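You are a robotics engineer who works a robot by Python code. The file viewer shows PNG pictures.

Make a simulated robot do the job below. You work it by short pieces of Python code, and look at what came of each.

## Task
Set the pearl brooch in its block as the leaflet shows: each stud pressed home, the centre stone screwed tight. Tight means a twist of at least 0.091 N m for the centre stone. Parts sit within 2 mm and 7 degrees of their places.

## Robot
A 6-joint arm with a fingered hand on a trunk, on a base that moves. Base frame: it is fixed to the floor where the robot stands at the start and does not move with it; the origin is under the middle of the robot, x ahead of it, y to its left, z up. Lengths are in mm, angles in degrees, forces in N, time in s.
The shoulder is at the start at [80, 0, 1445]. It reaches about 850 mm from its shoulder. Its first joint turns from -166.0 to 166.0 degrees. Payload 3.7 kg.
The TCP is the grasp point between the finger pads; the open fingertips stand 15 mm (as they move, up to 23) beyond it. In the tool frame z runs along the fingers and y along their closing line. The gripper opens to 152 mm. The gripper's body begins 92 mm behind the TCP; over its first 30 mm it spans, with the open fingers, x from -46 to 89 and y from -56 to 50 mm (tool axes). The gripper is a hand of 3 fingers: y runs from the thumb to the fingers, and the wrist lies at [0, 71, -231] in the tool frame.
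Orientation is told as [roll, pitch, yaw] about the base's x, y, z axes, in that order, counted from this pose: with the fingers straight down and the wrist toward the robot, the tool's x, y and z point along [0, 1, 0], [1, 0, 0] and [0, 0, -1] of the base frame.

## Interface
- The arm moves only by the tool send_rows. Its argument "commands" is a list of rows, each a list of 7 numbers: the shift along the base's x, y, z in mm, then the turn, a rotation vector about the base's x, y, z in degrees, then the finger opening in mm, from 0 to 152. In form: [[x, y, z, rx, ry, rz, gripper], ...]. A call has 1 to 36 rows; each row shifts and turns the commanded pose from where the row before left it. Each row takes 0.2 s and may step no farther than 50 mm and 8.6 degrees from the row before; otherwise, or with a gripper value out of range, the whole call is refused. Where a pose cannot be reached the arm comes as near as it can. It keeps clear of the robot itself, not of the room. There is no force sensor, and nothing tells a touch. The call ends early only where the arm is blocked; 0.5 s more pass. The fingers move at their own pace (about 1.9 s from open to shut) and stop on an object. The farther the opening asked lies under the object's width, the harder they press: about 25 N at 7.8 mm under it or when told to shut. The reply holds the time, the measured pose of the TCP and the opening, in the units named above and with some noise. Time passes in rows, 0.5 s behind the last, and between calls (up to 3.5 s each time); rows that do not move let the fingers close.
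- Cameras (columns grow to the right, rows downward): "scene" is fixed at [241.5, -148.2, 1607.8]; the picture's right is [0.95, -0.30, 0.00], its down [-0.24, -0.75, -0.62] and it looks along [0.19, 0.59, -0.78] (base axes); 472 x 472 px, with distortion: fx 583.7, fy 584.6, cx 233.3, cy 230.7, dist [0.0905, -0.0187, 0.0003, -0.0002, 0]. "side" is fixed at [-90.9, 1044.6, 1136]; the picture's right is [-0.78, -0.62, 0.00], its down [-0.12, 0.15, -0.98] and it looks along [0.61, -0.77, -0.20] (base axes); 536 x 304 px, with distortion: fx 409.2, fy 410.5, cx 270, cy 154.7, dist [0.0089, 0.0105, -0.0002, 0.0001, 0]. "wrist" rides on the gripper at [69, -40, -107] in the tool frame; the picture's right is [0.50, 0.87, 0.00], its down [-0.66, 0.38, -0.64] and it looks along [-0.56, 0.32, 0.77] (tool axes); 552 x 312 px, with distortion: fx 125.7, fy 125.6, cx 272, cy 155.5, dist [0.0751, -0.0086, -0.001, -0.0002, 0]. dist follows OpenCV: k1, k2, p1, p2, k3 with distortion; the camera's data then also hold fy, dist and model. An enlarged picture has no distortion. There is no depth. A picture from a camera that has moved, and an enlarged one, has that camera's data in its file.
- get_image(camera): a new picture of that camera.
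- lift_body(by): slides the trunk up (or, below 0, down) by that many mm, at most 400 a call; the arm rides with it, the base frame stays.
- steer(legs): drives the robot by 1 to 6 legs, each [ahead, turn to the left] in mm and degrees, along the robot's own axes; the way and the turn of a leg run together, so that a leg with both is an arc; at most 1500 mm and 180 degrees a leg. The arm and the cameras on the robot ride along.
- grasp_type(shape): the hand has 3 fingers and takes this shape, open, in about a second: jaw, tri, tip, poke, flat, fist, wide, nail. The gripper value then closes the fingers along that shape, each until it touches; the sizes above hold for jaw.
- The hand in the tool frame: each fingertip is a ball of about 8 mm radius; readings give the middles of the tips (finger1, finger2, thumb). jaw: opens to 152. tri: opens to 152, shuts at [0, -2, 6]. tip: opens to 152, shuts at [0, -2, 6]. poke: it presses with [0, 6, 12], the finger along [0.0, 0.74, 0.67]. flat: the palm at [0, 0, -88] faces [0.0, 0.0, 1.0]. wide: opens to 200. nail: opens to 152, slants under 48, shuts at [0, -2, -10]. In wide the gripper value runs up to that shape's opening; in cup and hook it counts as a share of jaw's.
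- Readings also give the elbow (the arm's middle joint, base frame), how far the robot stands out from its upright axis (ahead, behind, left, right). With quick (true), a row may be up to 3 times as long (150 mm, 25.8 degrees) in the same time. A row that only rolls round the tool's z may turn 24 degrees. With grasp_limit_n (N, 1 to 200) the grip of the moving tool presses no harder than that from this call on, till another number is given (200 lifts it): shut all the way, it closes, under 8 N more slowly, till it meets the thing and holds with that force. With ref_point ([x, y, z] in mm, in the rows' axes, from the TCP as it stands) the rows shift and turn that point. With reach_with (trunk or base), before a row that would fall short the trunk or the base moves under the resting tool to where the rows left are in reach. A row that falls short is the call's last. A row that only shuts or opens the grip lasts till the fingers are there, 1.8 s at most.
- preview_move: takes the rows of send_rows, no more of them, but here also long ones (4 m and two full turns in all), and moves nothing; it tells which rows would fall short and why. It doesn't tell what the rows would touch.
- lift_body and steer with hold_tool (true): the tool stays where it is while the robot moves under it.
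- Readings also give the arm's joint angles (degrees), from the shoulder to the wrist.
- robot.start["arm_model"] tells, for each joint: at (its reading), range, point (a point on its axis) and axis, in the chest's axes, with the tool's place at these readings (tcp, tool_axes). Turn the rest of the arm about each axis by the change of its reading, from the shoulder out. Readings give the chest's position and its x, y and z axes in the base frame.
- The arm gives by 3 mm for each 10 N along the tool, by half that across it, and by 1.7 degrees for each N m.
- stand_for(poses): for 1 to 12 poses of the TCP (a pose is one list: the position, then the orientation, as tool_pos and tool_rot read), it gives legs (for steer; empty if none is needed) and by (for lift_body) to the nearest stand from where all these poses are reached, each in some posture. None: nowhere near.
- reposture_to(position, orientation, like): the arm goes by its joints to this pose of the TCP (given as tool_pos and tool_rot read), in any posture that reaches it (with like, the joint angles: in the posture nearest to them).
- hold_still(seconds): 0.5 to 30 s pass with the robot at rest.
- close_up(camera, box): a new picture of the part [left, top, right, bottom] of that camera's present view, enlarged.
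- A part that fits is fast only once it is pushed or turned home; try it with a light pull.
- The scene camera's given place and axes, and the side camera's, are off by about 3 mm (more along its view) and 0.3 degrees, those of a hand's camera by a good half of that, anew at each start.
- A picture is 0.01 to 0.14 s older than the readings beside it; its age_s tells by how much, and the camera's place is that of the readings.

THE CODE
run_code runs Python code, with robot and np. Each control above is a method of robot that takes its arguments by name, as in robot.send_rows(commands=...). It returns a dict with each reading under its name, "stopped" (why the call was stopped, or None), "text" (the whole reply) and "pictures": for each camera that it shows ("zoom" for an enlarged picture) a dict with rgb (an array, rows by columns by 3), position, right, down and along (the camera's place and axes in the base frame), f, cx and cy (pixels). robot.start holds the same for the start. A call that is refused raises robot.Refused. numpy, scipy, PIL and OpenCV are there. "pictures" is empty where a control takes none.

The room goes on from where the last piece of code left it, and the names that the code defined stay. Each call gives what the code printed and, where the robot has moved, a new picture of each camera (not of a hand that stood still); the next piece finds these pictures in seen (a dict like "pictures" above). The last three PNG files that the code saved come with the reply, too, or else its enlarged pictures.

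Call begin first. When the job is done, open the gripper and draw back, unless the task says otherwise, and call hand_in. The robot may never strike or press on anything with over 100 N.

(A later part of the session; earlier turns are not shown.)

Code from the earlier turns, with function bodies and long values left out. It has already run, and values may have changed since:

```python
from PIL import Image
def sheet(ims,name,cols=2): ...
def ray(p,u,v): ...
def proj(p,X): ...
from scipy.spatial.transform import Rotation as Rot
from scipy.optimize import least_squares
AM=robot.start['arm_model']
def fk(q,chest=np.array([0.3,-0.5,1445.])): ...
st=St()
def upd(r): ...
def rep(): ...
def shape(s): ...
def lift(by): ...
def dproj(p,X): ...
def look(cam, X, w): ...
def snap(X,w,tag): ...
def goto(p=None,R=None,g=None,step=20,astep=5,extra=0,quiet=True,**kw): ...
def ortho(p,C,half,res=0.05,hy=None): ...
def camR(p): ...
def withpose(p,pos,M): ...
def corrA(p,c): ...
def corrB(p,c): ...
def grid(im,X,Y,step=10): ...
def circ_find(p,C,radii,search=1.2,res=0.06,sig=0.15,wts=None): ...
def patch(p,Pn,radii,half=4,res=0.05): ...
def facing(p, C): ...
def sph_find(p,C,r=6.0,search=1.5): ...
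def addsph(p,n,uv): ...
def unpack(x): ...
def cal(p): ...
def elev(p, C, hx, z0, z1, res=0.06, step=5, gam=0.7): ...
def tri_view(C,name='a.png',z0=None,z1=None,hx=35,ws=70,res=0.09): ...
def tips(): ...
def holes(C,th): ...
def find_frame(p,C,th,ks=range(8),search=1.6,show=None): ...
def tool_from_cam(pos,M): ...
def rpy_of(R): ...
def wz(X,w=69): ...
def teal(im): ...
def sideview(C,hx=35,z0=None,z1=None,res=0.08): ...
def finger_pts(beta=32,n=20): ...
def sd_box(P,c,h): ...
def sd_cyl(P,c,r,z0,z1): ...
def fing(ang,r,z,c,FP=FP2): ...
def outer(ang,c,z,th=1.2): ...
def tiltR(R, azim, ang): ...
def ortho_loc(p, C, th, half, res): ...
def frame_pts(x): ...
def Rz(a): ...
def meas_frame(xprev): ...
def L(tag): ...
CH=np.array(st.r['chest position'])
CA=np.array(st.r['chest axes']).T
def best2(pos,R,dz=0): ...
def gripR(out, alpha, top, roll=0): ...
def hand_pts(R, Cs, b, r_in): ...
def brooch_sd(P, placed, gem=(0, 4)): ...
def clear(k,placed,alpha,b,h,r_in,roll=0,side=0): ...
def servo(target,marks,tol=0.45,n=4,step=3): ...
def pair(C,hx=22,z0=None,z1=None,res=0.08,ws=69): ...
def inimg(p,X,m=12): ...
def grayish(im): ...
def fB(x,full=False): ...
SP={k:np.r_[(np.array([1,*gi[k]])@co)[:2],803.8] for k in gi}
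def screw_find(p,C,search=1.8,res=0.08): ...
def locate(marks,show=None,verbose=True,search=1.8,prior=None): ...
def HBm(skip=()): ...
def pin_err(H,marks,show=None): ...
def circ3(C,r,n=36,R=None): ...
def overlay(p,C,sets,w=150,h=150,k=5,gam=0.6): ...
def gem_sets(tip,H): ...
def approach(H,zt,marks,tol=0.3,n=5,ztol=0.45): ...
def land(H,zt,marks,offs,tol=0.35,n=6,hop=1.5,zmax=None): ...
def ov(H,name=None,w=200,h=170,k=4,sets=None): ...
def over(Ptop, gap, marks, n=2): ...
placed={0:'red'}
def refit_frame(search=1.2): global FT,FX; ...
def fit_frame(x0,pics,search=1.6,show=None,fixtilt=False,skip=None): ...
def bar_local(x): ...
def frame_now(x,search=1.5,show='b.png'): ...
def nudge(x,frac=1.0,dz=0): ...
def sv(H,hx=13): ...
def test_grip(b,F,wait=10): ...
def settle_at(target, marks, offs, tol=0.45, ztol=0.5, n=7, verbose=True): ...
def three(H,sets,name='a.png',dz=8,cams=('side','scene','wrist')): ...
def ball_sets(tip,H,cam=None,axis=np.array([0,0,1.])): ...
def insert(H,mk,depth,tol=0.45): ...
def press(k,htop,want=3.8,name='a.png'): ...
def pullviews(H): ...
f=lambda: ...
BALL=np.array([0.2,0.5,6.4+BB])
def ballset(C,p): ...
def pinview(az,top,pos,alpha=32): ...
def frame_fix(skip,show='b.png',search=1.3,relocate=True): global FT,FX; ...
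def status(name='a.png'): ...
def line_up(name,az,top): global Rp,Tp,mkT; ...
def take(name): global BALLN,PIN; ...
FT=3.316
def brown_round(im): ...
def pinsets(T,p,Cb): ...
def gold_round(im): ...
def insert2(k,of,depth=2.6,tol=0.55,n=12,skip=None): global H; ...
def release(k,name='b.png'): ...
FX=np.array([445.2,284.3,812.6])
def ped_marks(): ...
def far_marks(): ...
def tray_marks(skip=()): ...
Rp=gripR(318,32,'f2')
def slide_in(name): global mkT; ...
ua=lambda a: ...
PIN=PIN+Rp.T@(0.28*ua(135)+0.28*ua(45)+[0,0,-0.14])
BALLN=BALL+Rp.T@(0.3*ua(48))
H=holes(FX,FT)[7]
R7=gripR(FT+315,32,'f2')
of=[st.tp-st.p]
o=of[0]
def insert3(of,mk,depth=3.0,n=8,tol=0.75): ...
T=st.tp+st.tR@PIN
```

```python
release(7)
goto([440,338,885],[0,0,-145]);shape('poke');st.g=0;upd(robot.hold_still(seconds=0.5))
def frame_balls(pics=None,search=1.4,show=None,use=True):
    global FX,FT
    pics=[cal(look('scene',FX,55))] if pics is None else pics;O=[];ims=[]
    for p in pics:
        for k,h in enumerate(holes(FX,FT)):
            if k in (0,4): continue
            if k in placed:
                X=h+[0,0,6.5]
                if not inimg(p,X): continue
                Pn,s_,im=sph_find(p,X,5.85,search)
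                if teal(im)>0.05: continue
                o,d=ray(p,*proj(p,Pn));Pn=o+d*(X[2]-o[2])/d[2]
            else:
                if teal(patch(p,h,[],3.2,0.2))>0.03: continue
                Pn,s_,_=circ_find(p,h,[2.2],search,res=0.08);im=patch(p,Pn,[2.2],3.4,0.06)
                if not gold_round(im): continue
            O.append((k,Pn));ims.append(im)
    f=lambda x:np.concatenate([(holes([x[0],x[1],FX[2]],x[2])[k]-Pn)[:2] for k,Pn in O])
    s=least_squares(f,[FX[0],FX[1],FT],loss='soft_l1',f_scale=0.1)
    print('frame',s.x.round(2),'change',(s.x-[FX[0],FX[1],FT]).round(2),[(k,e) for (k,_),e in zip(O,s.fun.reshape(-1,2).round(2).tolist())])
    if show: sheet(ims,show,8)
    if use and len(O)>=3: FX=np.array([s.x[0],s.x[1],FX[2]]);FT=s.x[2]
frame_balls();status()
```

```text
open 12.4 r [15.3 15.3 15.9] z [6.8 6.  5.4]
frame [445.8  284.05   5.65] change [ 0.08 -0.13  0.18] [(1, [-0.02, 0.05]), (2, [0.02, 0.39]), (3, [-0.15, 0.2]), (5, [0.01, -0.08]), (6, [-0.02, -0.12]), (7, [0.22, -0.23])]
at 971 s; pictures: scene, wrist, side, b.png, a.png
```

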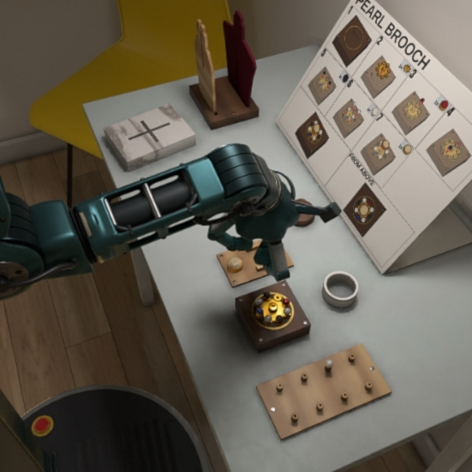

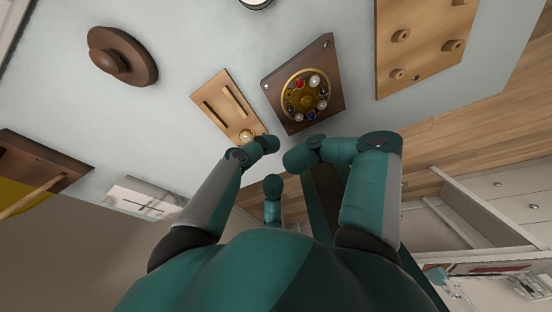

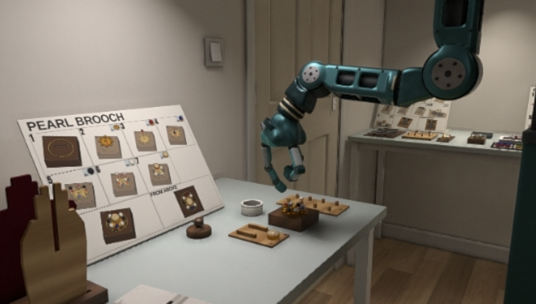

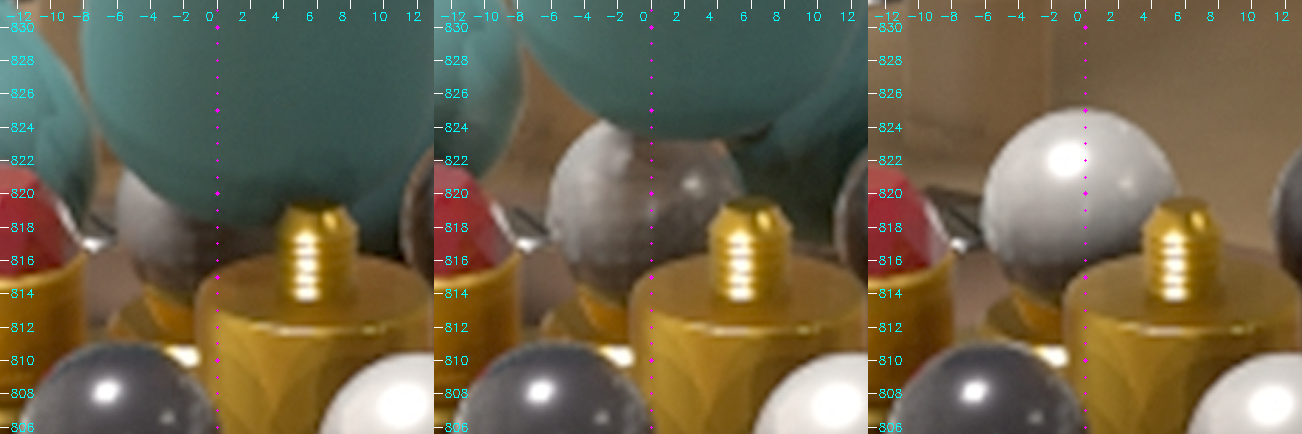

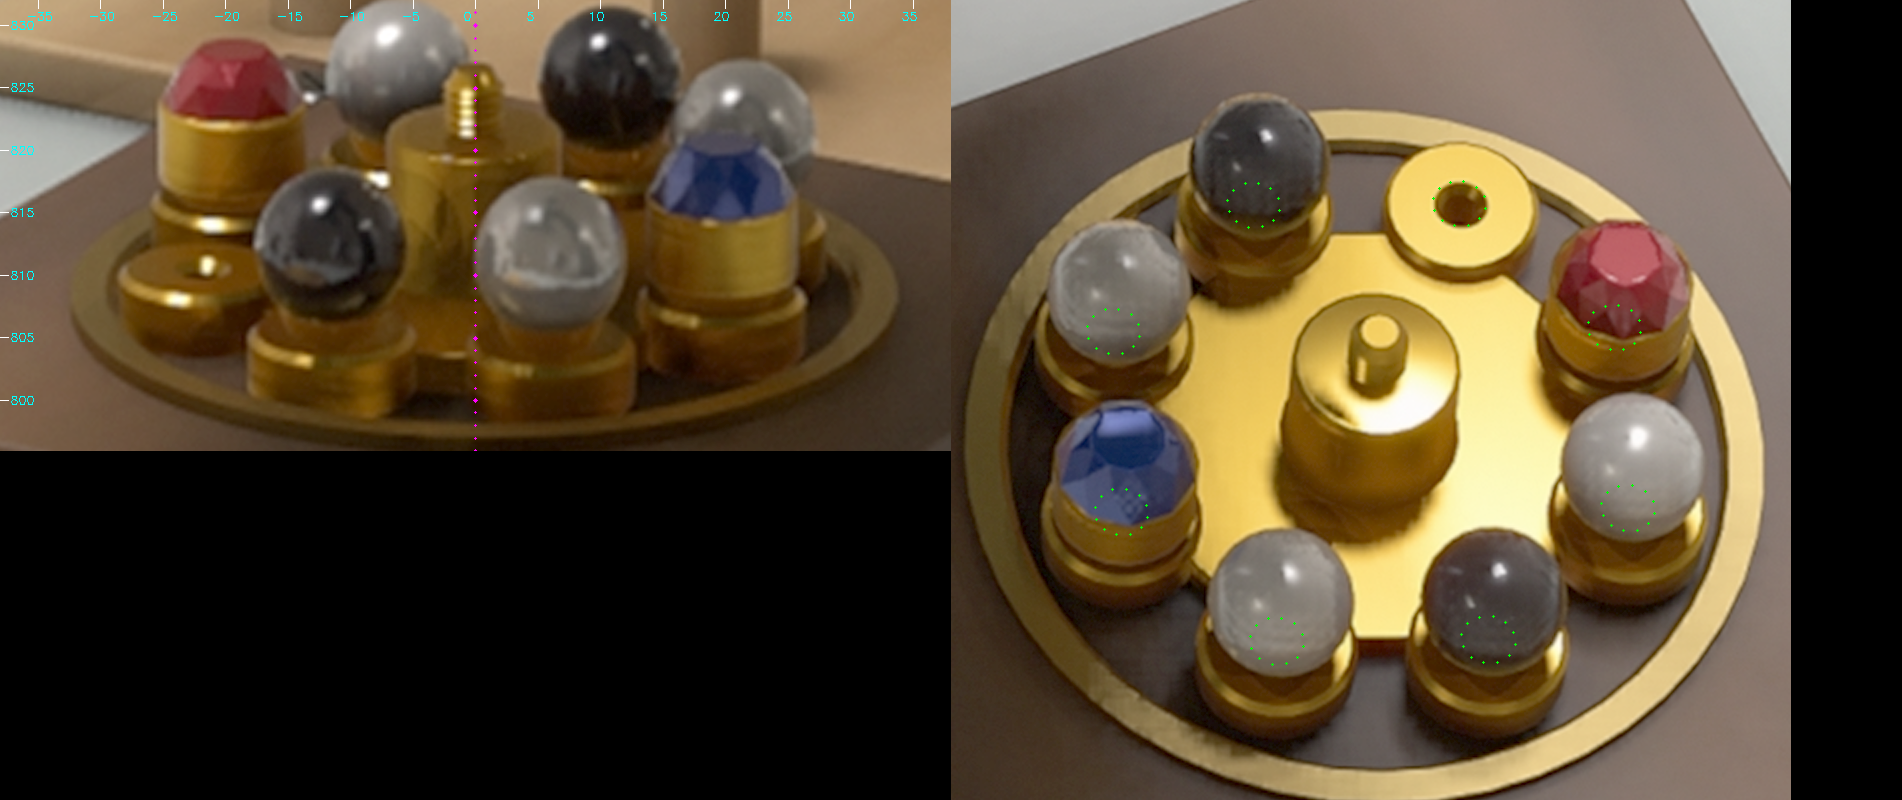

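```python
print(press(7,12.35,name='b.png'))
goto([440,338,880],[0,0,-145]);upd(robot.hold_still(seconds=0.5))
frame_balls(search=1.7);status()
Hh=holes(FX,FT)
for top in ('f1','f2'):
    for az in (30,40,50,60,75,90):
        R_=gripR(az,32,top)
        print(top,az,'p2',[(dz,round(best2(SP['p2']-R_@BALL,R_,dz)[0]),int(best2(SP['p2']-R_@BALL,R_,dz)[1][6])) for dz in (0,-30,-60)],'sock',[(dz,round(best2(Hh[1]+[0,0,8]-R_@BALL,R_,dz)[0]),int(best2(Hh[1]+[0,0,8]-R_@BALL,R_,dz)[1][6])) for dz in (0,-30,-60)])
```

```text
off target [-1.72  0.75  3.7 ] true-cmd [-1.52 -2.65  1.  ]
  off target [ 0.06  0.21 -0.3 ] true-cmd [-1.45 -2.44  0.7 ]
  pressed 3.5 thumb - top [ 0.22  0.29 -2.86] give 0.7 mm ~ 2 N [0.1, 0.9, 5.9]
  pressed 6.0 thumb - top [ 0.47 -0.07 -3.13] give 2.9 mm ~ 10 N [-0.6, 1.4, 5.7]
  pressed 7.2 thumb - top [ 0.49 -0.09 -3.51] give 3.7 mm ~ 12 N [-0.5, 1.3, 5.8]
True
frame [445.75 284.01   5.6 ] change [-0.05 -0.04 -0.04] [(1, [-0.05, -0.01]), (2, [0.08, 0.31]), (3, [-0.19, 0.16]), (5, [-0.06, -0.11]), (6, [0.05, -0.04]), (7, [0.12, -0.08])]
f1 30 p2 [(0, -99, -127), (-30, 31, -141), (-60, 24, -147)] sock [(0, 36, -125), (-30, 35, -132), (-60, 28, -136)]
f1 40 p2 [(0, 27, -141), (-30, 21, -151), (-60, 15, -157)] sock [(0, 38, -134), (-30, 32, -139), (-60, 28, -144)]
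f1 50 p2 [(0, 18, -154), (-30, 10, -161), (-60, 5, -166)] sock [(0, 30, -142), (-30, 24, -147), (-60, 20, -152)]
f1 60 p2 [(0, 6, -166), (-30, 0, -172), (-60, -5, -176)] sock [(0, 21, -151), (-30, 16, -156), (-60, 12, -160)]
f1 75 p2 [(0, -2, 174), (-30, 2, 169), (-60, 6, 166)] sock [(0, 7, -164), (-30, 3, -169), (-60, -1, -173)]
f1 90 p2 [(0, 22, 150), (-30, 24, 147), (-60, 26, 145)] sock [(0, -7, 179), (-30, -3, 175), (-60, 0, 172)]
f2 30 p2 [(0, -99, 78), (-30, -99, 80), (-60, -99, 82)] sock [(0, -99, 91), (-30, 25, 98), (-60, 15, 103)]
f2 40 p2 [(0, -99, 72), (-30, -99, 74), (-60, -99, 76)] sock [(0, -99, 86), (-30, 23, 92), (-60, 12, 96)]
f2 50 p2 [(0, -99, 66), (-30, -99, 68), (-60, -99, 70)] sock [(0, -99, 80), (-30, 20, 86), (-60, 9, 89)]
f2 60 p2 [(0, -99, 60), (-30, -99, 62), (-60, 11, 63)] sock [(0, -99, 75), (-30, 16, 79), (-60, 6, 83)]
f2 75 p2 [(0, -99, 52), (-30, -99, 53), (-60, 9, 53)] sock [(0, -99, 66), (-30, 10, 70), (-60, 1, 71)]
f2 90 p2 [(0, -99, 43), (-30, 15, 42), (-60, 4, 40)] sock [(0, 17, 58), (-30, 6, 58), (-60, -3, 59)]
at 988 s; pictures: scene, wrist, side, b.png, a.png
```

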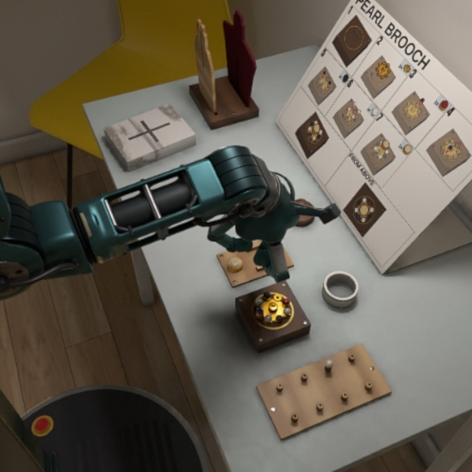

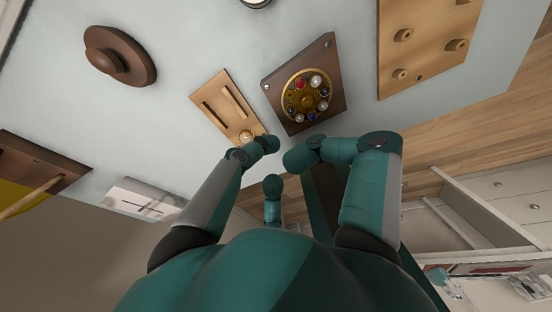

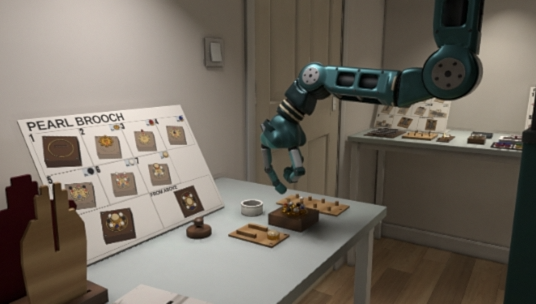

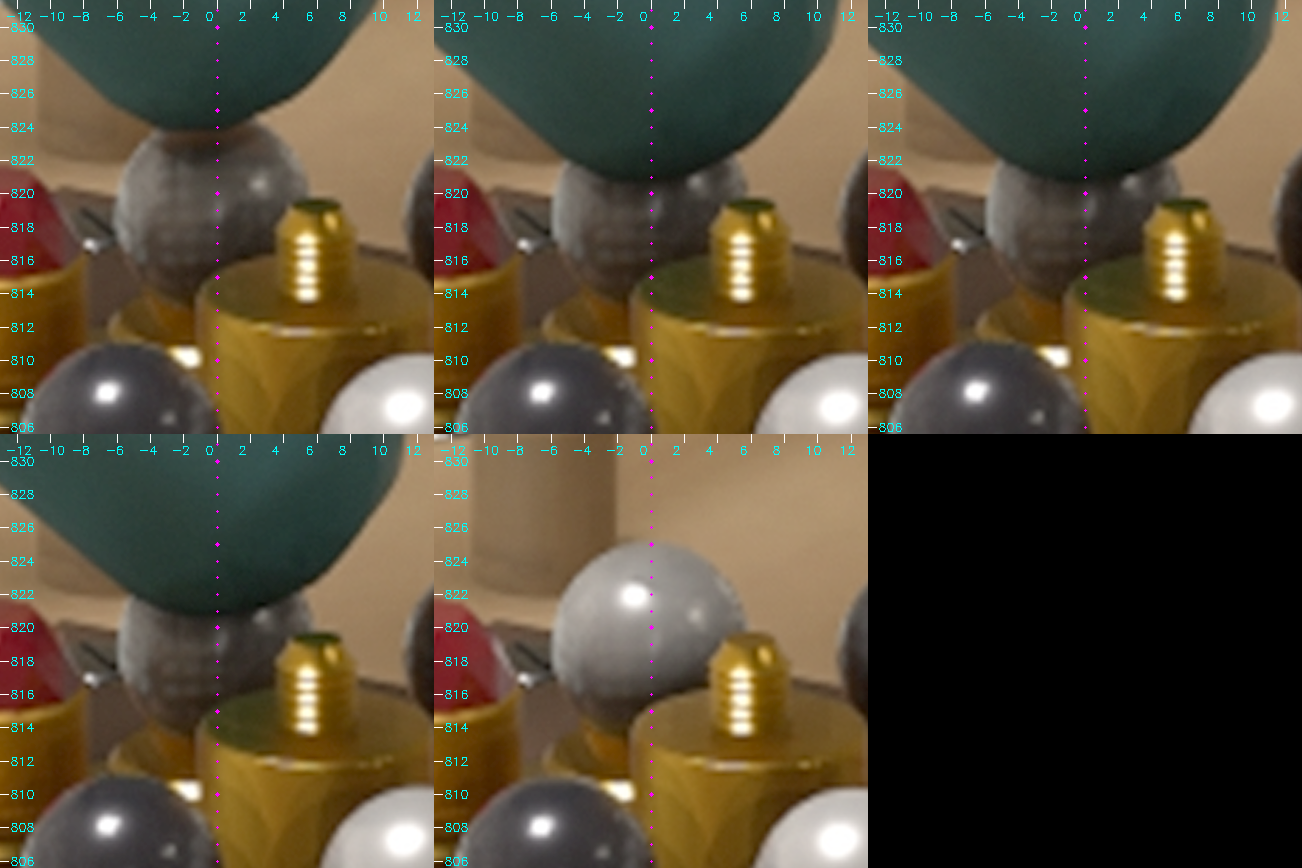

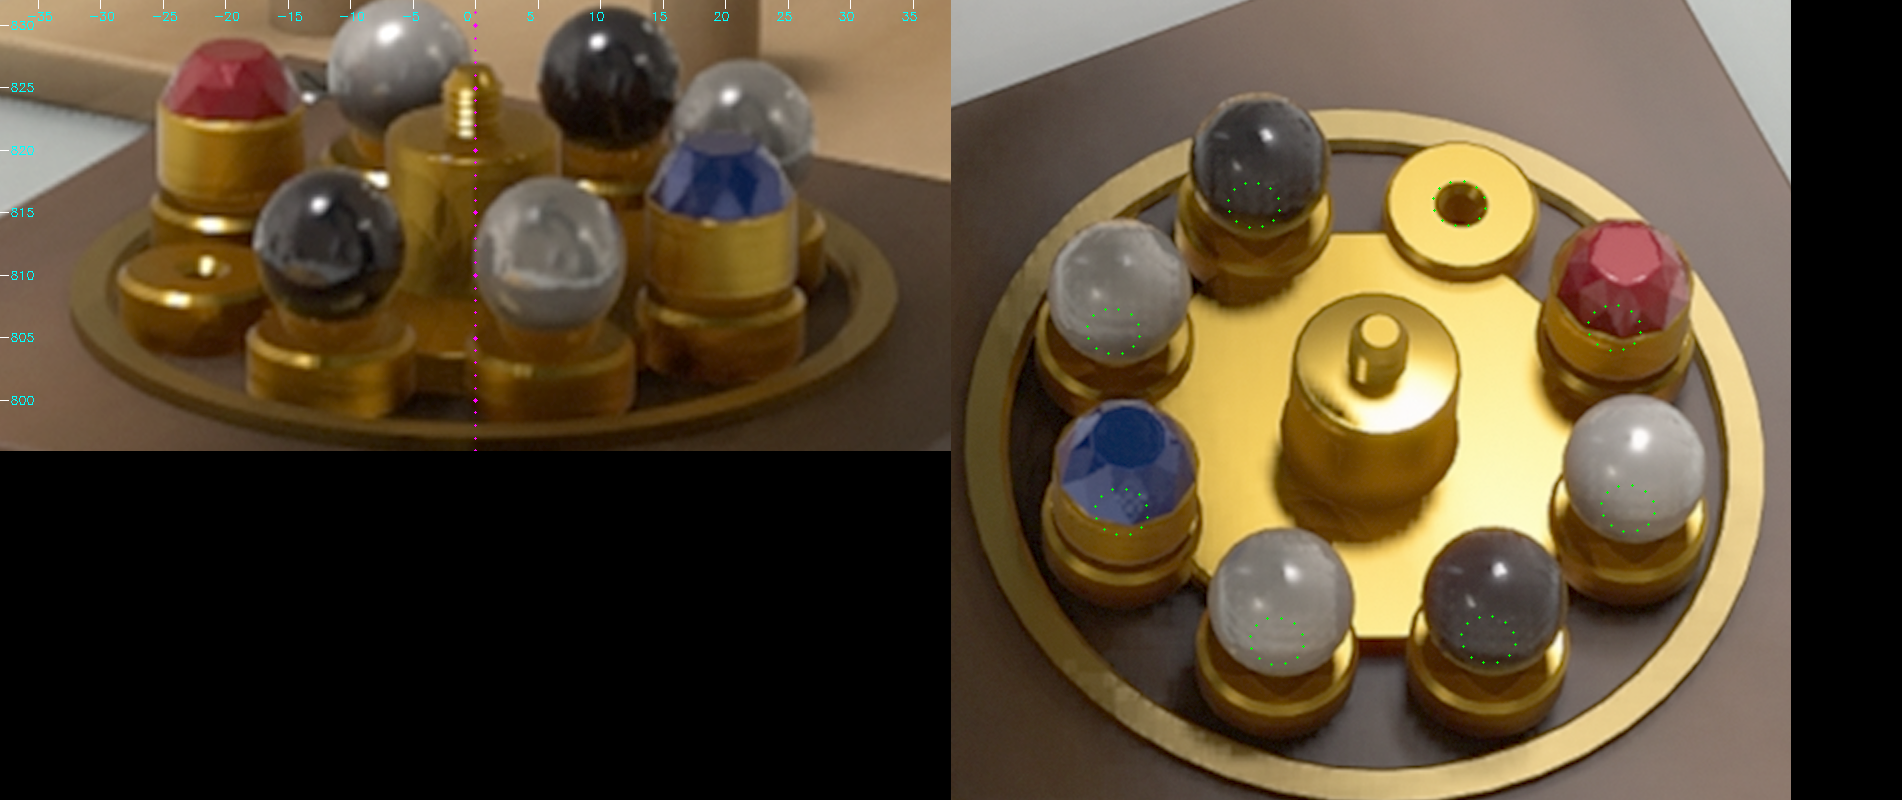

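```python
goto([470,240,950],[0,0,-110]);shape('tip');goto(g=18,extra=2);upd(robot.hold_still(seconds=1.5));print(tips())
lift(-30)
def prevs(poses):
    rows=[];p0,R0=st.p,st.R
    for p,R in poses:
        rows.append([*(np.array(p)-p0).tolist(),*np.degrees(Rot.from_matrix(R@R0.T).as_rotvec()).tolist(),float(st.g)]);p0,R0=np.array(p),R
    print(robot.preview_move(commands=rows)['text'].split('\ntime')[0][:600])
H=holes(FX,FT)[1];R1=gripR(FT+45,32,'f2')
for az in (90,100,110,120):
    Rp=gripR(az,32,'f2');Tp=SP['p2']-Rp@BALL+[0,3.4,0]
    print(az,best2(Tp,Rp,-30),best2(Tp-25*Rp[:,2],Rp,-30)[0])
    prevs([(Tp-25*Rp[:,2]+[0,0,50],Rp),(Tp-25*Rp[:,2],Rp),(Tp,Rp),(Tp+[0,0,70],Rp),(H+[0,3.4,55]-R1@PIN,R1),(H+[0,3.4,-4]-R1@PIN,R1)])
```

```text
open 17.9 r [17.5 17.6 17. ] z [6.3 5.7 5.8]
t 997.0 pos [468.1, 237.6, 923.0] err [-1.9 -2.4  3. ] rot [0.0, -0.2, -110.0] open 17.9 q [15, 6, 0, 102, 41, -101, 104]
[51.2, 266.9, 1445.0]
90 (np.float64(15.380234056939784), array([ -3.28,  30.36,   0.  ,  34.96,  -6.74, -99.62,  42.58])) 7.137785628754472
would fall short: row 1, 2, 4, 5 (row 1: joint 5 at its end (1 is at the shoulder); short by 38.0 mm and 55.0 degrees; another posture of the arm reaches the last pose; with reach_with the robot looks for a place from which the rows are in reach)
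fingertips at the last pose, as now bent (base frame): [[478.0, 300.0, 821.0], [452.0, 292.0, 835.0], [454.0, 319.0, 821.0]]
100 (np.float64(12.072023595178507), array([  -4.63,   24.72,    0.  ,   45.26,  -11.77, -102.93,   33.77])) 4.890085658329241
would fall short: row 1, 2, 4, 5 (row 1: joint 5 at its end (1 is at the shoulder); short by 40.0 mm and 64.0 degrees; another posture of the arm reaches the last pose; with reach_with the robot looks for a place from which the rows are in reach)
fingertips at the last pose, as now bent (base frame): [[477.0, 300.0, 821.0], [452.0, 292.0, 835.0], [454.0, 319.0, 821.0]]
110 (np.float64(10.994467598556511), array([  -5.64,   19.9 ,    0.  ,   53.36,  -16.79, -104.01,   24.43])) 4.31455024062933
would fall short: row 1, 2, 3, 4, 5 (row 1: joint 5 at its end (1 is at the shoulder); short by 42.0 mm and 73.0 degrees; another posture of the arm reaches the last pose; with reach_with the robot looks for a place from which the rows are in reach)
fingertips at the last pose, as now bent (base frame): [[477.0, 300.0, 821.0], [452.0, 292.0, 835.0], [454.0, 319.0, 821.0]]
120 (np.float64(11.631670175967983), array([  -6.23,   15.5 ,    0.  ,   60.25,  -21.59, -103.37,   14.78])) 5.3033533996027415
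would fall short: row 1, 2, 3, 4, 5 (row 1: joint 5 at its end (1 is at the shoulder); short by 43.0 mm and 82.0 degrees; another posture of the arm reaches the last pose; with reach_with the robot looks for a place from which the rows are in reach)
fingertips at the last pose, as now bent (base frame): [[477.0, 300.0, 821.0], [452.0, 292.0, 835.0], [454.0, 319.0, 821.0]]
at 997 s; pictures: scene, wrist, side
```

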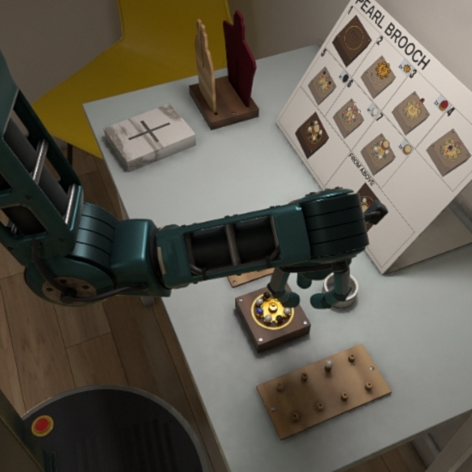

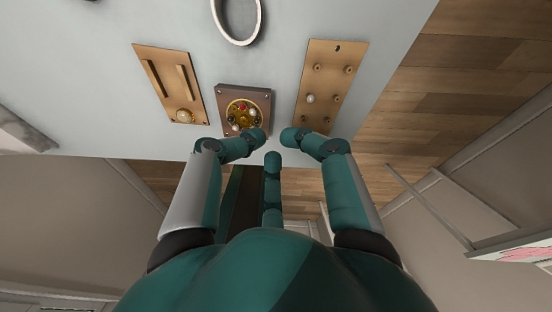

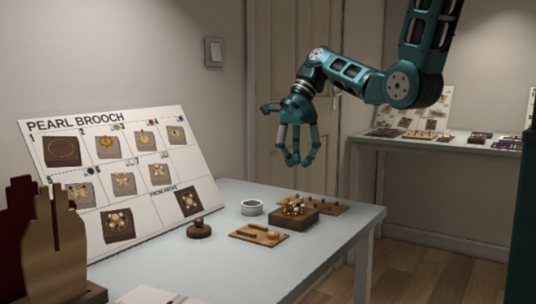

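```python
lift(30)
q0=np.array(st.r['joint angles']);print(q0)
Rb=gripR(40,20,'f1');pb=np.array([450,250,935.]);m,q1=best2(pb,Rb);print(m,q1,rpy_of(Rb))
for t in np.linspace(0,1,9):
    o=fk(q0+(q1-q0)*t);print(round(t,2),(CA@o[0]+CH).round(0),(CA@o[1])[:,2].round(2))
```

```text
t 998.0 pos [469.5, 236.5, 952.0] err [-0.5 -3.5  2. ] rot [-0.1, -0.2, -110.1] open 17.9 q [15, 6, 0, 102, 41, -102, 104]
[52.4, 265.9, 1471.6]
[  15.1    5.7    0.   102.3   40.7 -101.6  104.4]
12.044438193673841 [  72.28  -27.43    0.    134.96  -28.49  -72.08 -136.19] [ 17.5   -9.85 158.48]
0.0 [ 244.  727. 2467.] [ 0. -0. -1.]
0.12 [ 326.  740. 2450.] [ 0.14  0.3  -0.94]
0.25 [ 395.  732. 2446.] [ 0.23  0.53 -0.82]
0.38 [ 442.  702. 2443.] [ 0.22  0.68 -0.7 ]
0.5 [ 468.  651. 2433.] [ 0.13  0.73 -0.67]
0.62 [ 479.  579. 2413.] [ 0.01  0.67 -0.74]
0.75 [ 478.  484. 2389.] [-0.11  0.48 -0.87]
0.88 [ 468.  371. 2373.] [-0.2   0.17 -0.96]
1.0 [ 450.  249. 2380.] [-0.26 -0.22 -0.94]
at 998 s; pictures: scene, wrist, side
```

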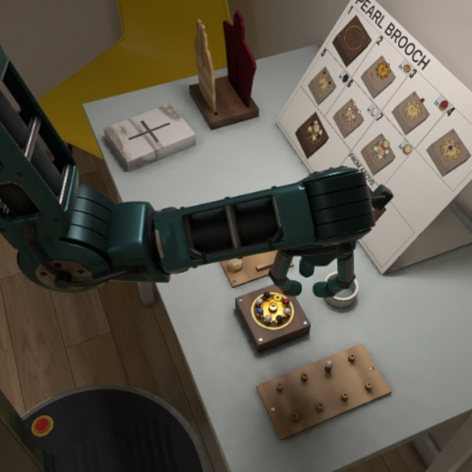

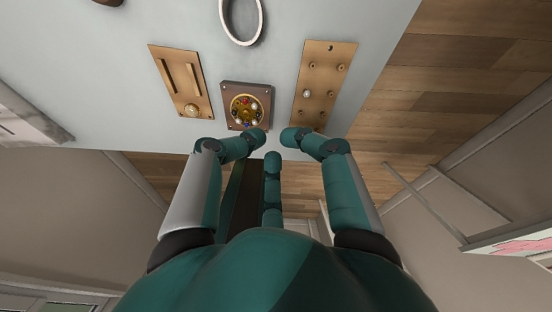

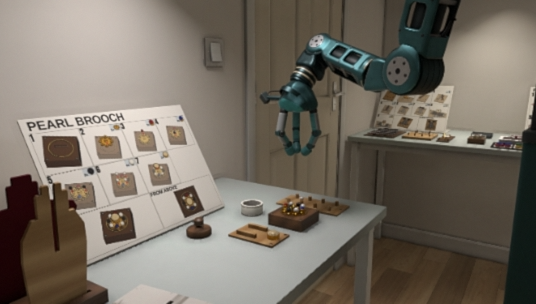

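```python
print({k:(v if k!='joints' else v[:2]) for k,v in AM.items()})
J=AM['joints'] if 'joints' in AM else None
q0=np.array([j['at'] for j in J],float);print(q0)
qa=np.array(st.r['joint angles'])
Rb=gripR(40,20,'f1');pb=np.array([450,250,935.]);m_,q1=best2(pb,Rb);print(m_,q1,rpy_of(Rb))
for t in np.linspace(0,1,9):
    o=fk(qa+(q1-qa)*t,np.zeros(3));print(round(t,2),(CA@o[0]+CH).round(0),(CA@o[1])[:,2].round(2))
```

```text
{'at': [-69.72, 37.07, 0.0, 66.93, 41.11, -113.69, 83.56], 'range': [[-164.0, 164.0], [-66.0, 124.0], [0.0, 0.0], [2.0, 147.0], [-164.0, 164.0], [-115.0, 55.0], [-172.0, 172.0]], 'point': [[80.0, -0.3, 98.3], [80.0, -0.2, 0.1], [101.4, 57.7, -81.6], [161.0, 219.0, -251.1], [192.1, 303.2, -264.8], [252.0, 465.2, -221.7], [207.0, 465.1, -275.4]], 'axis': [[0.0, 0.0002, -1.0], [0.938, -0.3466, -0.0001], [0.0, 0.0, 0.0], [0.938, -0.3466, -0.0001], [0.3363, 0.9101, 0.2421], [0.7618, -0.1117, -0.6381], [-0.6421, -0.0003, -0.7666]], 'slides': [False, False, False, False, False, False, False], 'tcp': [181.5, 465.1, -452.4], 'tool_axes': [[-0.0005, 1.0, 0.0], [1.0, 0.0005, 0.0009], [0.0009, 0.0, -1.0]]}
Traceback (most recent call last):
  File "code138", line 3, in <module>
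    q0=np.array([j['at'] for j in J],float);print(q0)
                                  ^
TypeError: 'NoneType' object is not iterable
at 998 s; pictures: none, as the robot has not moved
```

```python
q0=np.array(AM['at'],float)
qa=np.array(st.r['joint angles'])
Rb=gripR(40,20,'f1');pb=np.array([450,250,935.]);m_,q1=best2(pb,Rb);print(m_,q1,rpy_of(Rb))
for t in np.linspace(0,1,9):
    o=fk(qa+(q1-qa)*t,np.zeros(3));print(round(t,2),(CA@o[0]+CH).round(0),(CA@o[1])[:,2].round(2))
```

```text
14.97447485007092 [ -12.54    3.94    0.     99.59  -28.08  -84.17 -157.03] [ 17.5   -9.85 158.48]
0.0 [469. 237. 955.] [-0. -0. -1.]
0.12 [522. 218. 955.] [ 0.34 -0.18 -0.92]
0.25 [568. 228. 969.] [ 0.63 -0.15 -0.76]
0.38 [593. 264. 983.] [ 0.78  0.06 -0.62]
0.5 [588. 309. 983.] [ 0.74  0.34 -0.58]
0.62 [557. 342. 966.] [ 0.51  0.53 -0.68]
0.75 [511. 343. 942.] [ 0.19  0.5  -0.85]
0.88 [470. 308. 926.] [-0.11  0.23 -0.97]
1.0 [450. 250. 935.] [-0.26 -0.22 -0.94]
at 998 s; pictures: none, as the robot has not moved
```

```python
goto([445,240,955])
Rb=gripR(38,32,'f1');pb=np.array([450,255,935.]);m_,q1=best2(pb,Rb);print(m_,q1)
r=upd(robot.reposture_to(position=pb.tolist(),orientation=rpy_of(Rb).tolist(),like=q1.tolist()));print(r['text'])
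st.p=pb.copy();st.R=Rb.copy();upd(robot.hold_still(seconds=0.7))
tp,R,c=locate(far_marks(),show='b.png');print(tips())
```

```text
16.400241004927466 [ -16.53   11.62    0.     86.4   -34.41  -91.23 -155.6 ]
time_s: 1004.4
tool_pos: [450.6, 255.5, 934.9]
tool_rot: [28.5, -15.2, 154.0]
opening: 17.9
shape: tip
fingertips: [[15.1, 8.8, 6.3], [-15.2, 8.8, 5.7], [0.9, -17.0, 5.8]]
joint angles: [-16.6, 11.4, 0.0, 87.5, -34.5, -91.8, -155.9]
elbow: [231.1, 289.8, 1144.3]
trunk travel left (down, up): [-834.0, 6.0]
robot x, y, heading: [53.2, 264.4, -1.6]
stands out: [495.0, 268.0, 304.0, 304.0]
chest position: [50.6, 267.4, 1471.9]
chest axes: [[0.9997, -0.0252, -0.0001], [0.0252, 0.9997, -0.0001], [0.0001, 0.0001, 1.0]]
loc [449.94 255.09 934.3 ] rpy [ 28.39 -15.15 153.99] -cmd [-0.06  0.09 -0.7 ] -read [-0.36 -0.31 -0.4 ] res [0.21 0.39 0.25 0.14 0.15 0.14 0.14 0.07 0.17 0.11 0.11 0.07 0.11 0.09 0.11]
open 17.9 r [17.5 17.6 17. ] z [6.3 5.7 5.8]
at 1005 s; pictures: scene, wrist, side, b.png
```

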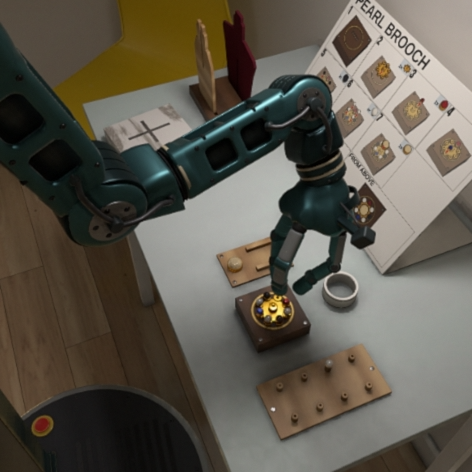

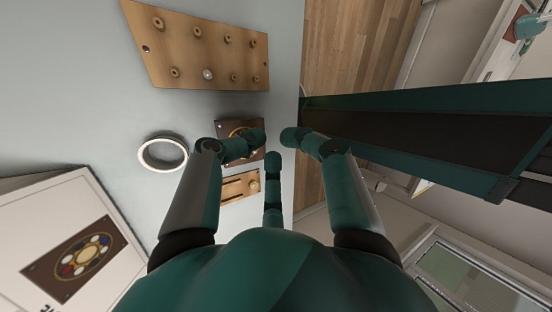

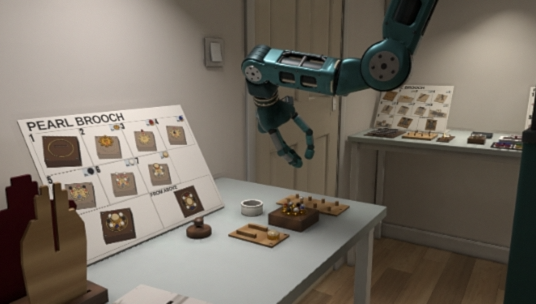

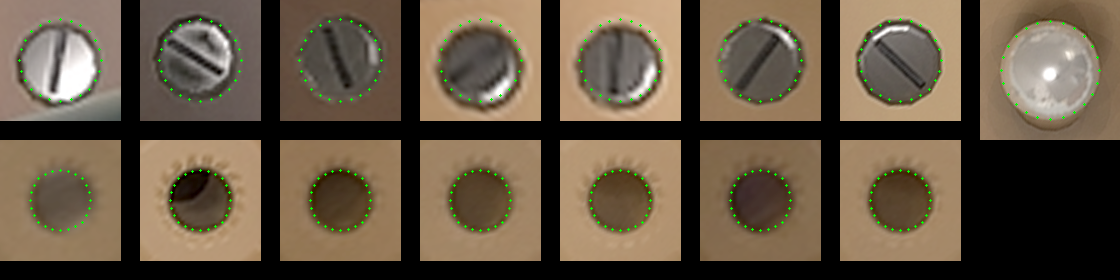

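```python
st.p=st.p+[0,3.4,-1]
H=holes(FX,FT)[1];R1=gripR(FT+45,32,'f1');Rp=gripR(42,32,'f1');Tp=SP['p2']-Rp@BALL+[0,3.4,0];PINn=BALL+Rp.T@np.array([0,0,-11.15])
prevs([(Tp-25*Rp[:,2]+[0,0,45],Rp),(Tp-25*Rp[:,2],Rp),(Tp,Rp),(Tp+[0,0,70],Rp),(H+[0,3.4,55]-R1@PINn,R1),(H+[0,3.4,-4]-R1@PINn,R1)])
print(best2(Tp,Rp),best2(Tp-25*Rp[:,2],Rp),best2(Tp-25*Rp[:,2]+[0,0,45],Rp))
```

```text
every row is in reach
fingertips at the last pose, as now bent (base frame): [[452.0, 292.0, 833.0], [455.0, 319.0, 820.0], [478.0, 299.0, 820.0]]
(np.float64(28.183054000917593), array([  -5.3 ,   27.7 ,    0.  ,   32.05,  -41.53,  -51.72, -143.82])) (np.float64(23.77916326986019), array([  -6.45,   26.25,    0.  ,   40.31,  -38.46,  -57.61, -148.22])) (np.float64(14.321146108530911), array([  -6.45,   21.14,    0.  ,   59.72,  -34.19,  -69.16, -157.68]))
at 1005 s; pictures: scene, wrist, side
```

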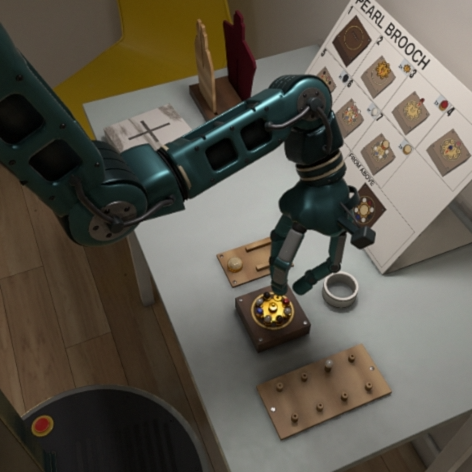

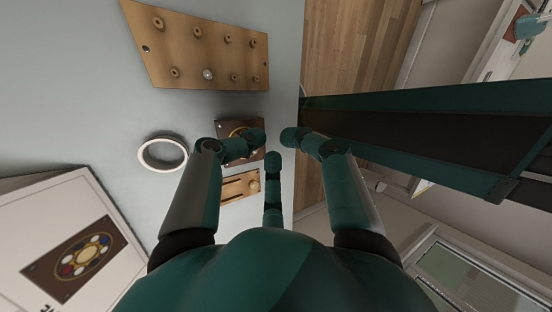

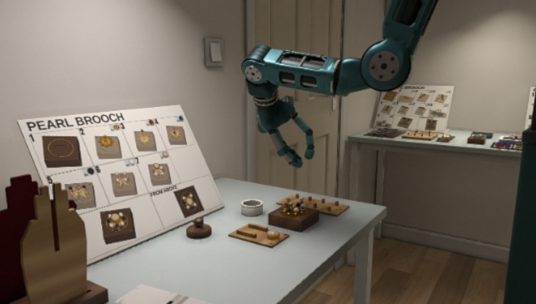

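```python
P=line_up('p2',42,'f1')
```

```text
open 17.9 r [17.5 17.6 17. ] z [6.3 5.7 5.8] [-6.2, 24.8, 0.0, 43.9, -37.9, -59.1, -149.7]
loc [509.14 190.72 834.24] rpy [ 28.5  -15.12 158.08] -cmd [-0.87 -2.17  0.73] -read [-0.36  0.62 -0.66] res [0.05 0.03 0.15 0.09 0.17 0.2  0.1  0.18 0.07 0.2  0.1 ]
loc [504.79 182.54 819.44] rpy [ 28.49 -15.11 158.07] -cmd [ 0.99 -2.73  1.92] -read [ 0.29 -0.26  0.14] res [0.06 0.03 0.13 0.18 0.19 0.09 0.19 0.09]
  off target [ 1.23  0.17 -0.71] true-cmd [ 1.63 -2.37  0.87]
  off target [-0.23  0.11 -0.71] true-cmd [ 1.4  -2.26  0.15]
  off target [-0.85 -0.21 -0.03] true-cmd [ 0.65 -2.52  0.41]
  off target [-0.84 -0.23 -0.03] true-cmd [ 0.27 -2.64  0.4 ]
  off target [-0.04  0.03 -0.02] true-cmd [ 0.74 -2.47  0.4 ]
True
open 17.9 r [17.5 17.6 17. ] z [6.3 5.7 5.8]
at 1017 s; pictures: scene, wrist, side, b.png, a.png
```

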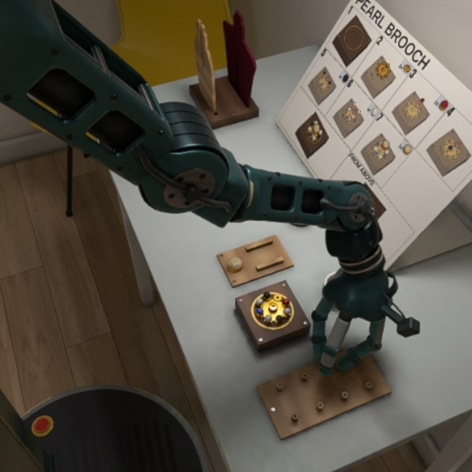

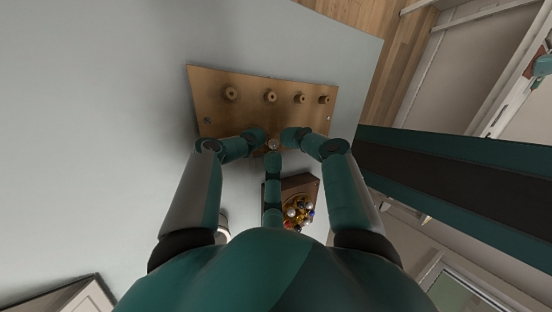

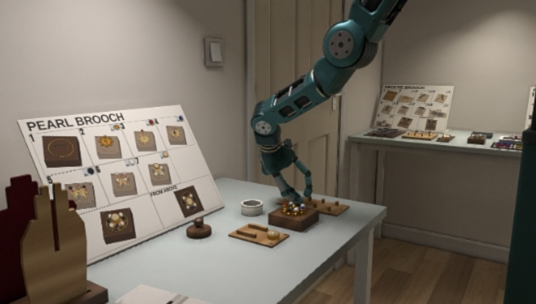

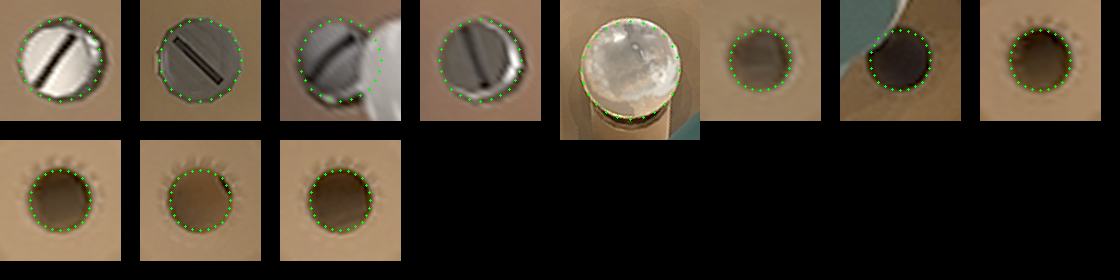

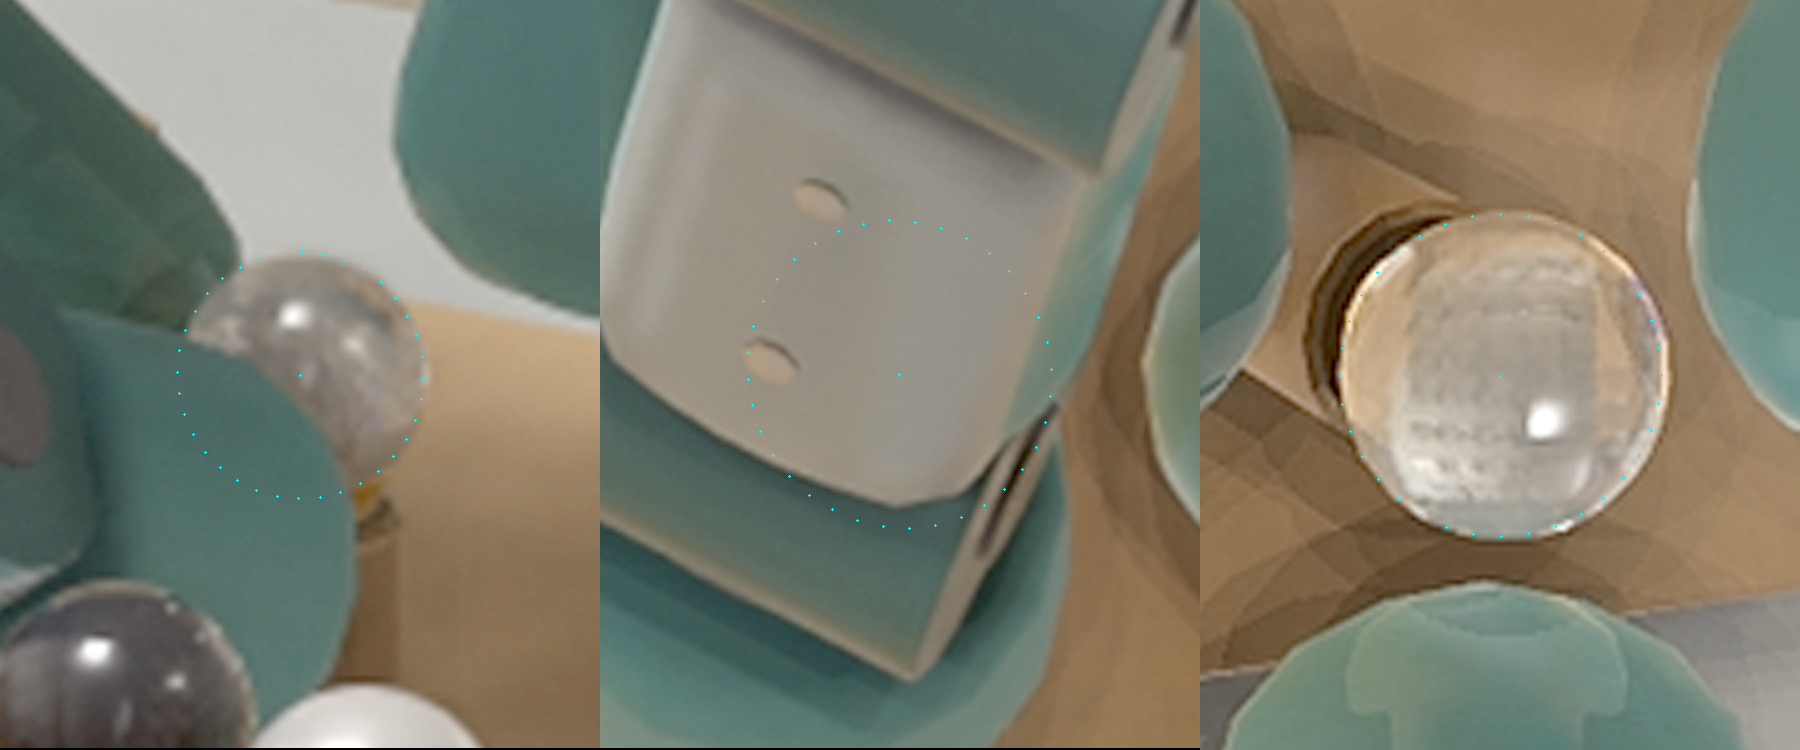

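```python
P=take('p2')
Image.open('a.png').save('b.png')
goto(st.p+[0,0,60],step=10)
for az in (20,10):
    R_=gripR(az,32,'f1');print(az,best2(np.array([H[0],H[1],875])-R_@PIN,R_))
im,v=pinview(18,'f1',[H[0],H[1],875]);print(st.r['joint angles']);sheet([im],'a.png',1)
```

```text
open 8.0 r [13.5 12.5 11. ] z [5.9 5.7 5.3]
open 8.0 r [13.5 12.5 11. ] z [5.9 5.7 5.3]
loc [499.12 181.18 821.76] rpy [ 28.57 -15.1  158.03] -cmd [-0.25 -1.96 -0.13] -read [ 0.42  0.48 -1.34] res [0.07 0.06 0.22 0.3  0.13 0.05 0.15 0.11]
20 (np.float64(24.078836837596157), array([ -19.12,   22.83,    0.  ,   60.6 ,  -34.19,  -90.92, -130.41]))
10 (np.float64(21.1638473675025), array([ -16.78,   25.14,    0.  ,   56.74,  -32.91,  -93.84, -123.21]))
loc [466.06 303.42 894.93] rpy [ 28.72 -15.32 134.17] -cmd [ 0.37 -2.89  0.27] -read [ 1.26  0.72 -0.77] res [0.16 0.33 0.18 0.12 0.04 0.15 0.08 0.15 0.09 0.1 ]
[-18.8, 23.2, 0.0, 60.3, -34.1, -92.0, -129.2]
at 1026 s; pictures: scene, wrist, side, b.png, a.png
```

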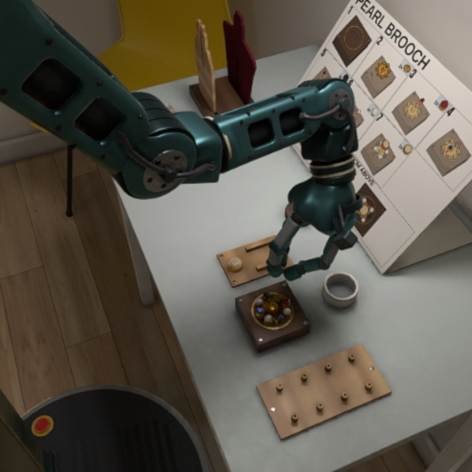

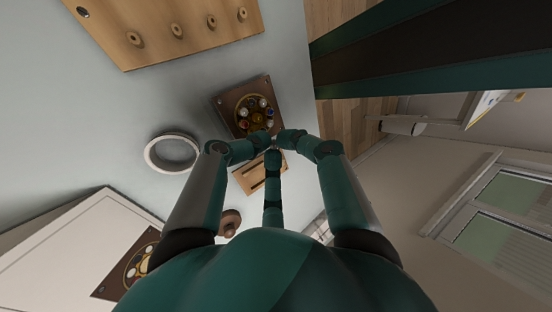

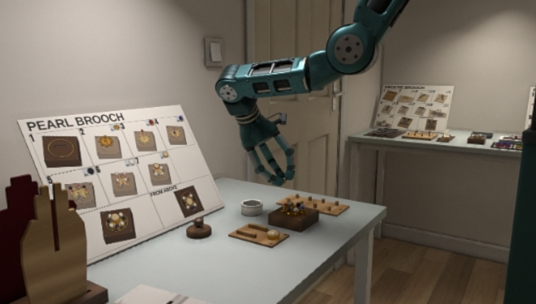

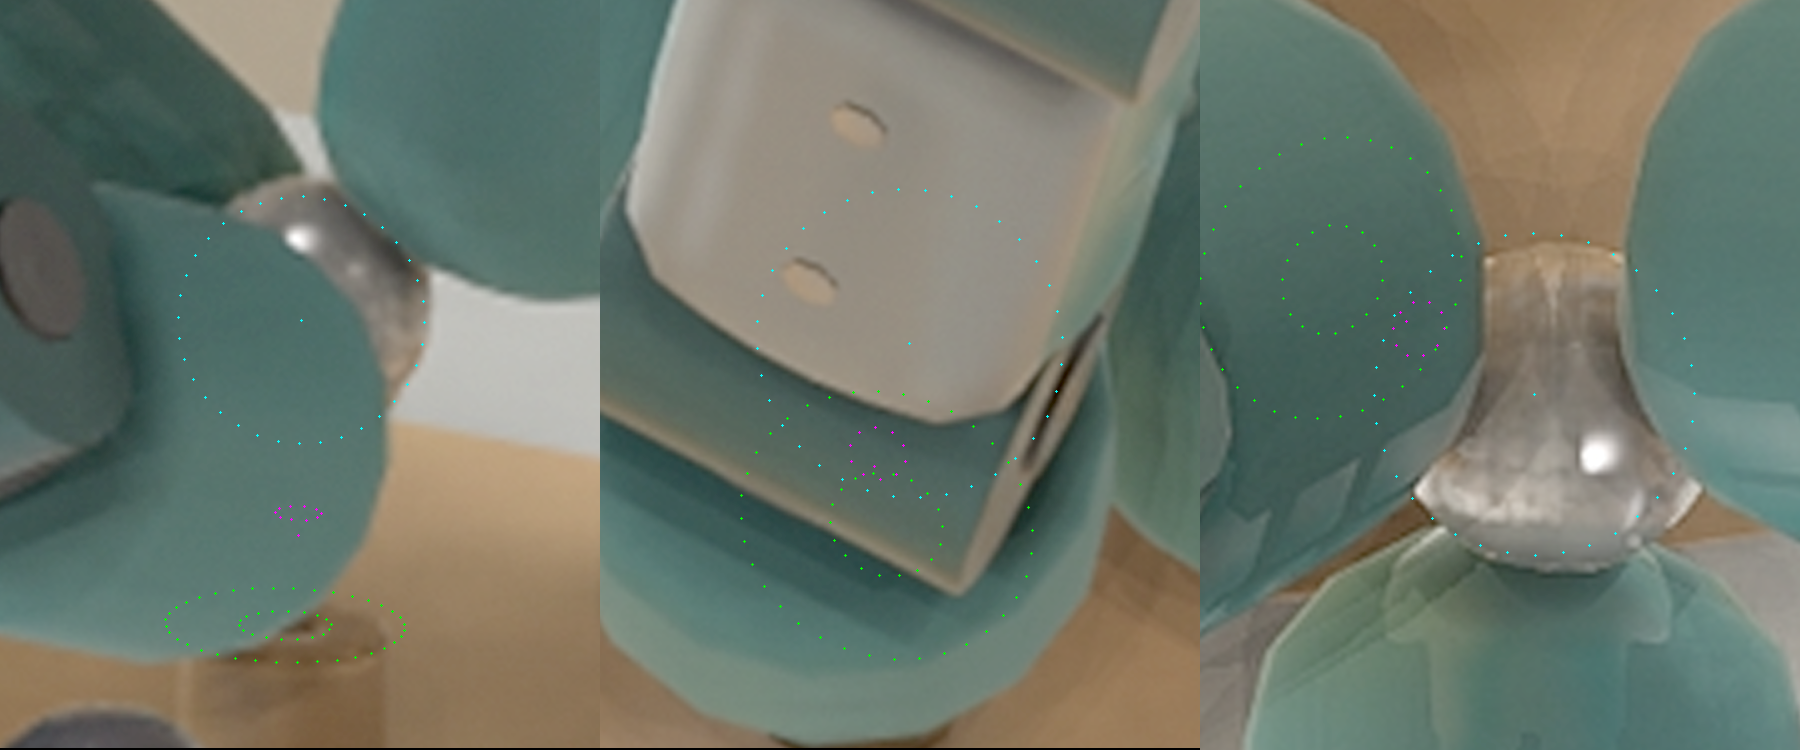

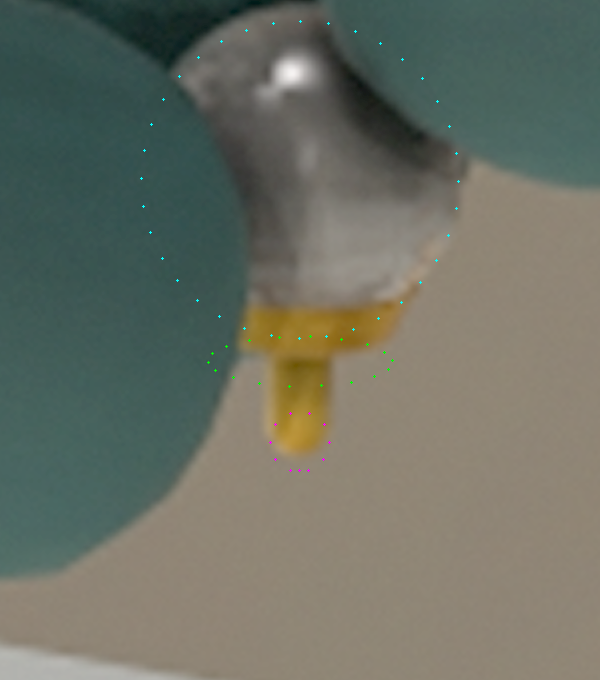

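```python
PIN=PIN+Rp.T@np.array([0,0,0.55])
R_=gripR(-20,32,'f1');prevs([(np.array([H[0],H[1]+3.4,870])-R_@PIN,R_)]);print(best2(np.array([H[0],H[1],870])-R_@PIN,R_))
im,v=pinview(-20,'f1',[H[0],H[1],870]);print(st.r['joint angles'])
Cb=st.tp+st.tR@BALL;pw=corrA(wz(Cb),st.c)
sheet([im,overlay(pw,Cb,ballset(Cb,pw),w=120,h=136,k=5)],'a.png',2)
```

```text
every row is in reach
fingertips at the last pose, as now bent (base frame): [[453.0, 304.0, 891.0], [472.0, 309.0, 881.0], [464.0, 290.0, 882.0]]
(np.float64(14.18002664591404), array([  -9.24,   29.6 ,    0.  ,   47.68,  -25.99, -100.82, -101.57]))
loc [466.95 299.65 889.55] rpy [ 28.48 -15.26  96.27] -cmd [ 1.53 -2.88  0.44] -read [-0.25 -0.25  0.05] res [0.17 0.3  0.17 0.11 0.11 0.26 0.15 0.11 0.07 0.06 0.03 0.18]
[-9.4, 29.7, 0.0, 47.9, -26.0, -101.1, -101.7]
at 1030 s; pictures: scene, wrist, side, a.png
```

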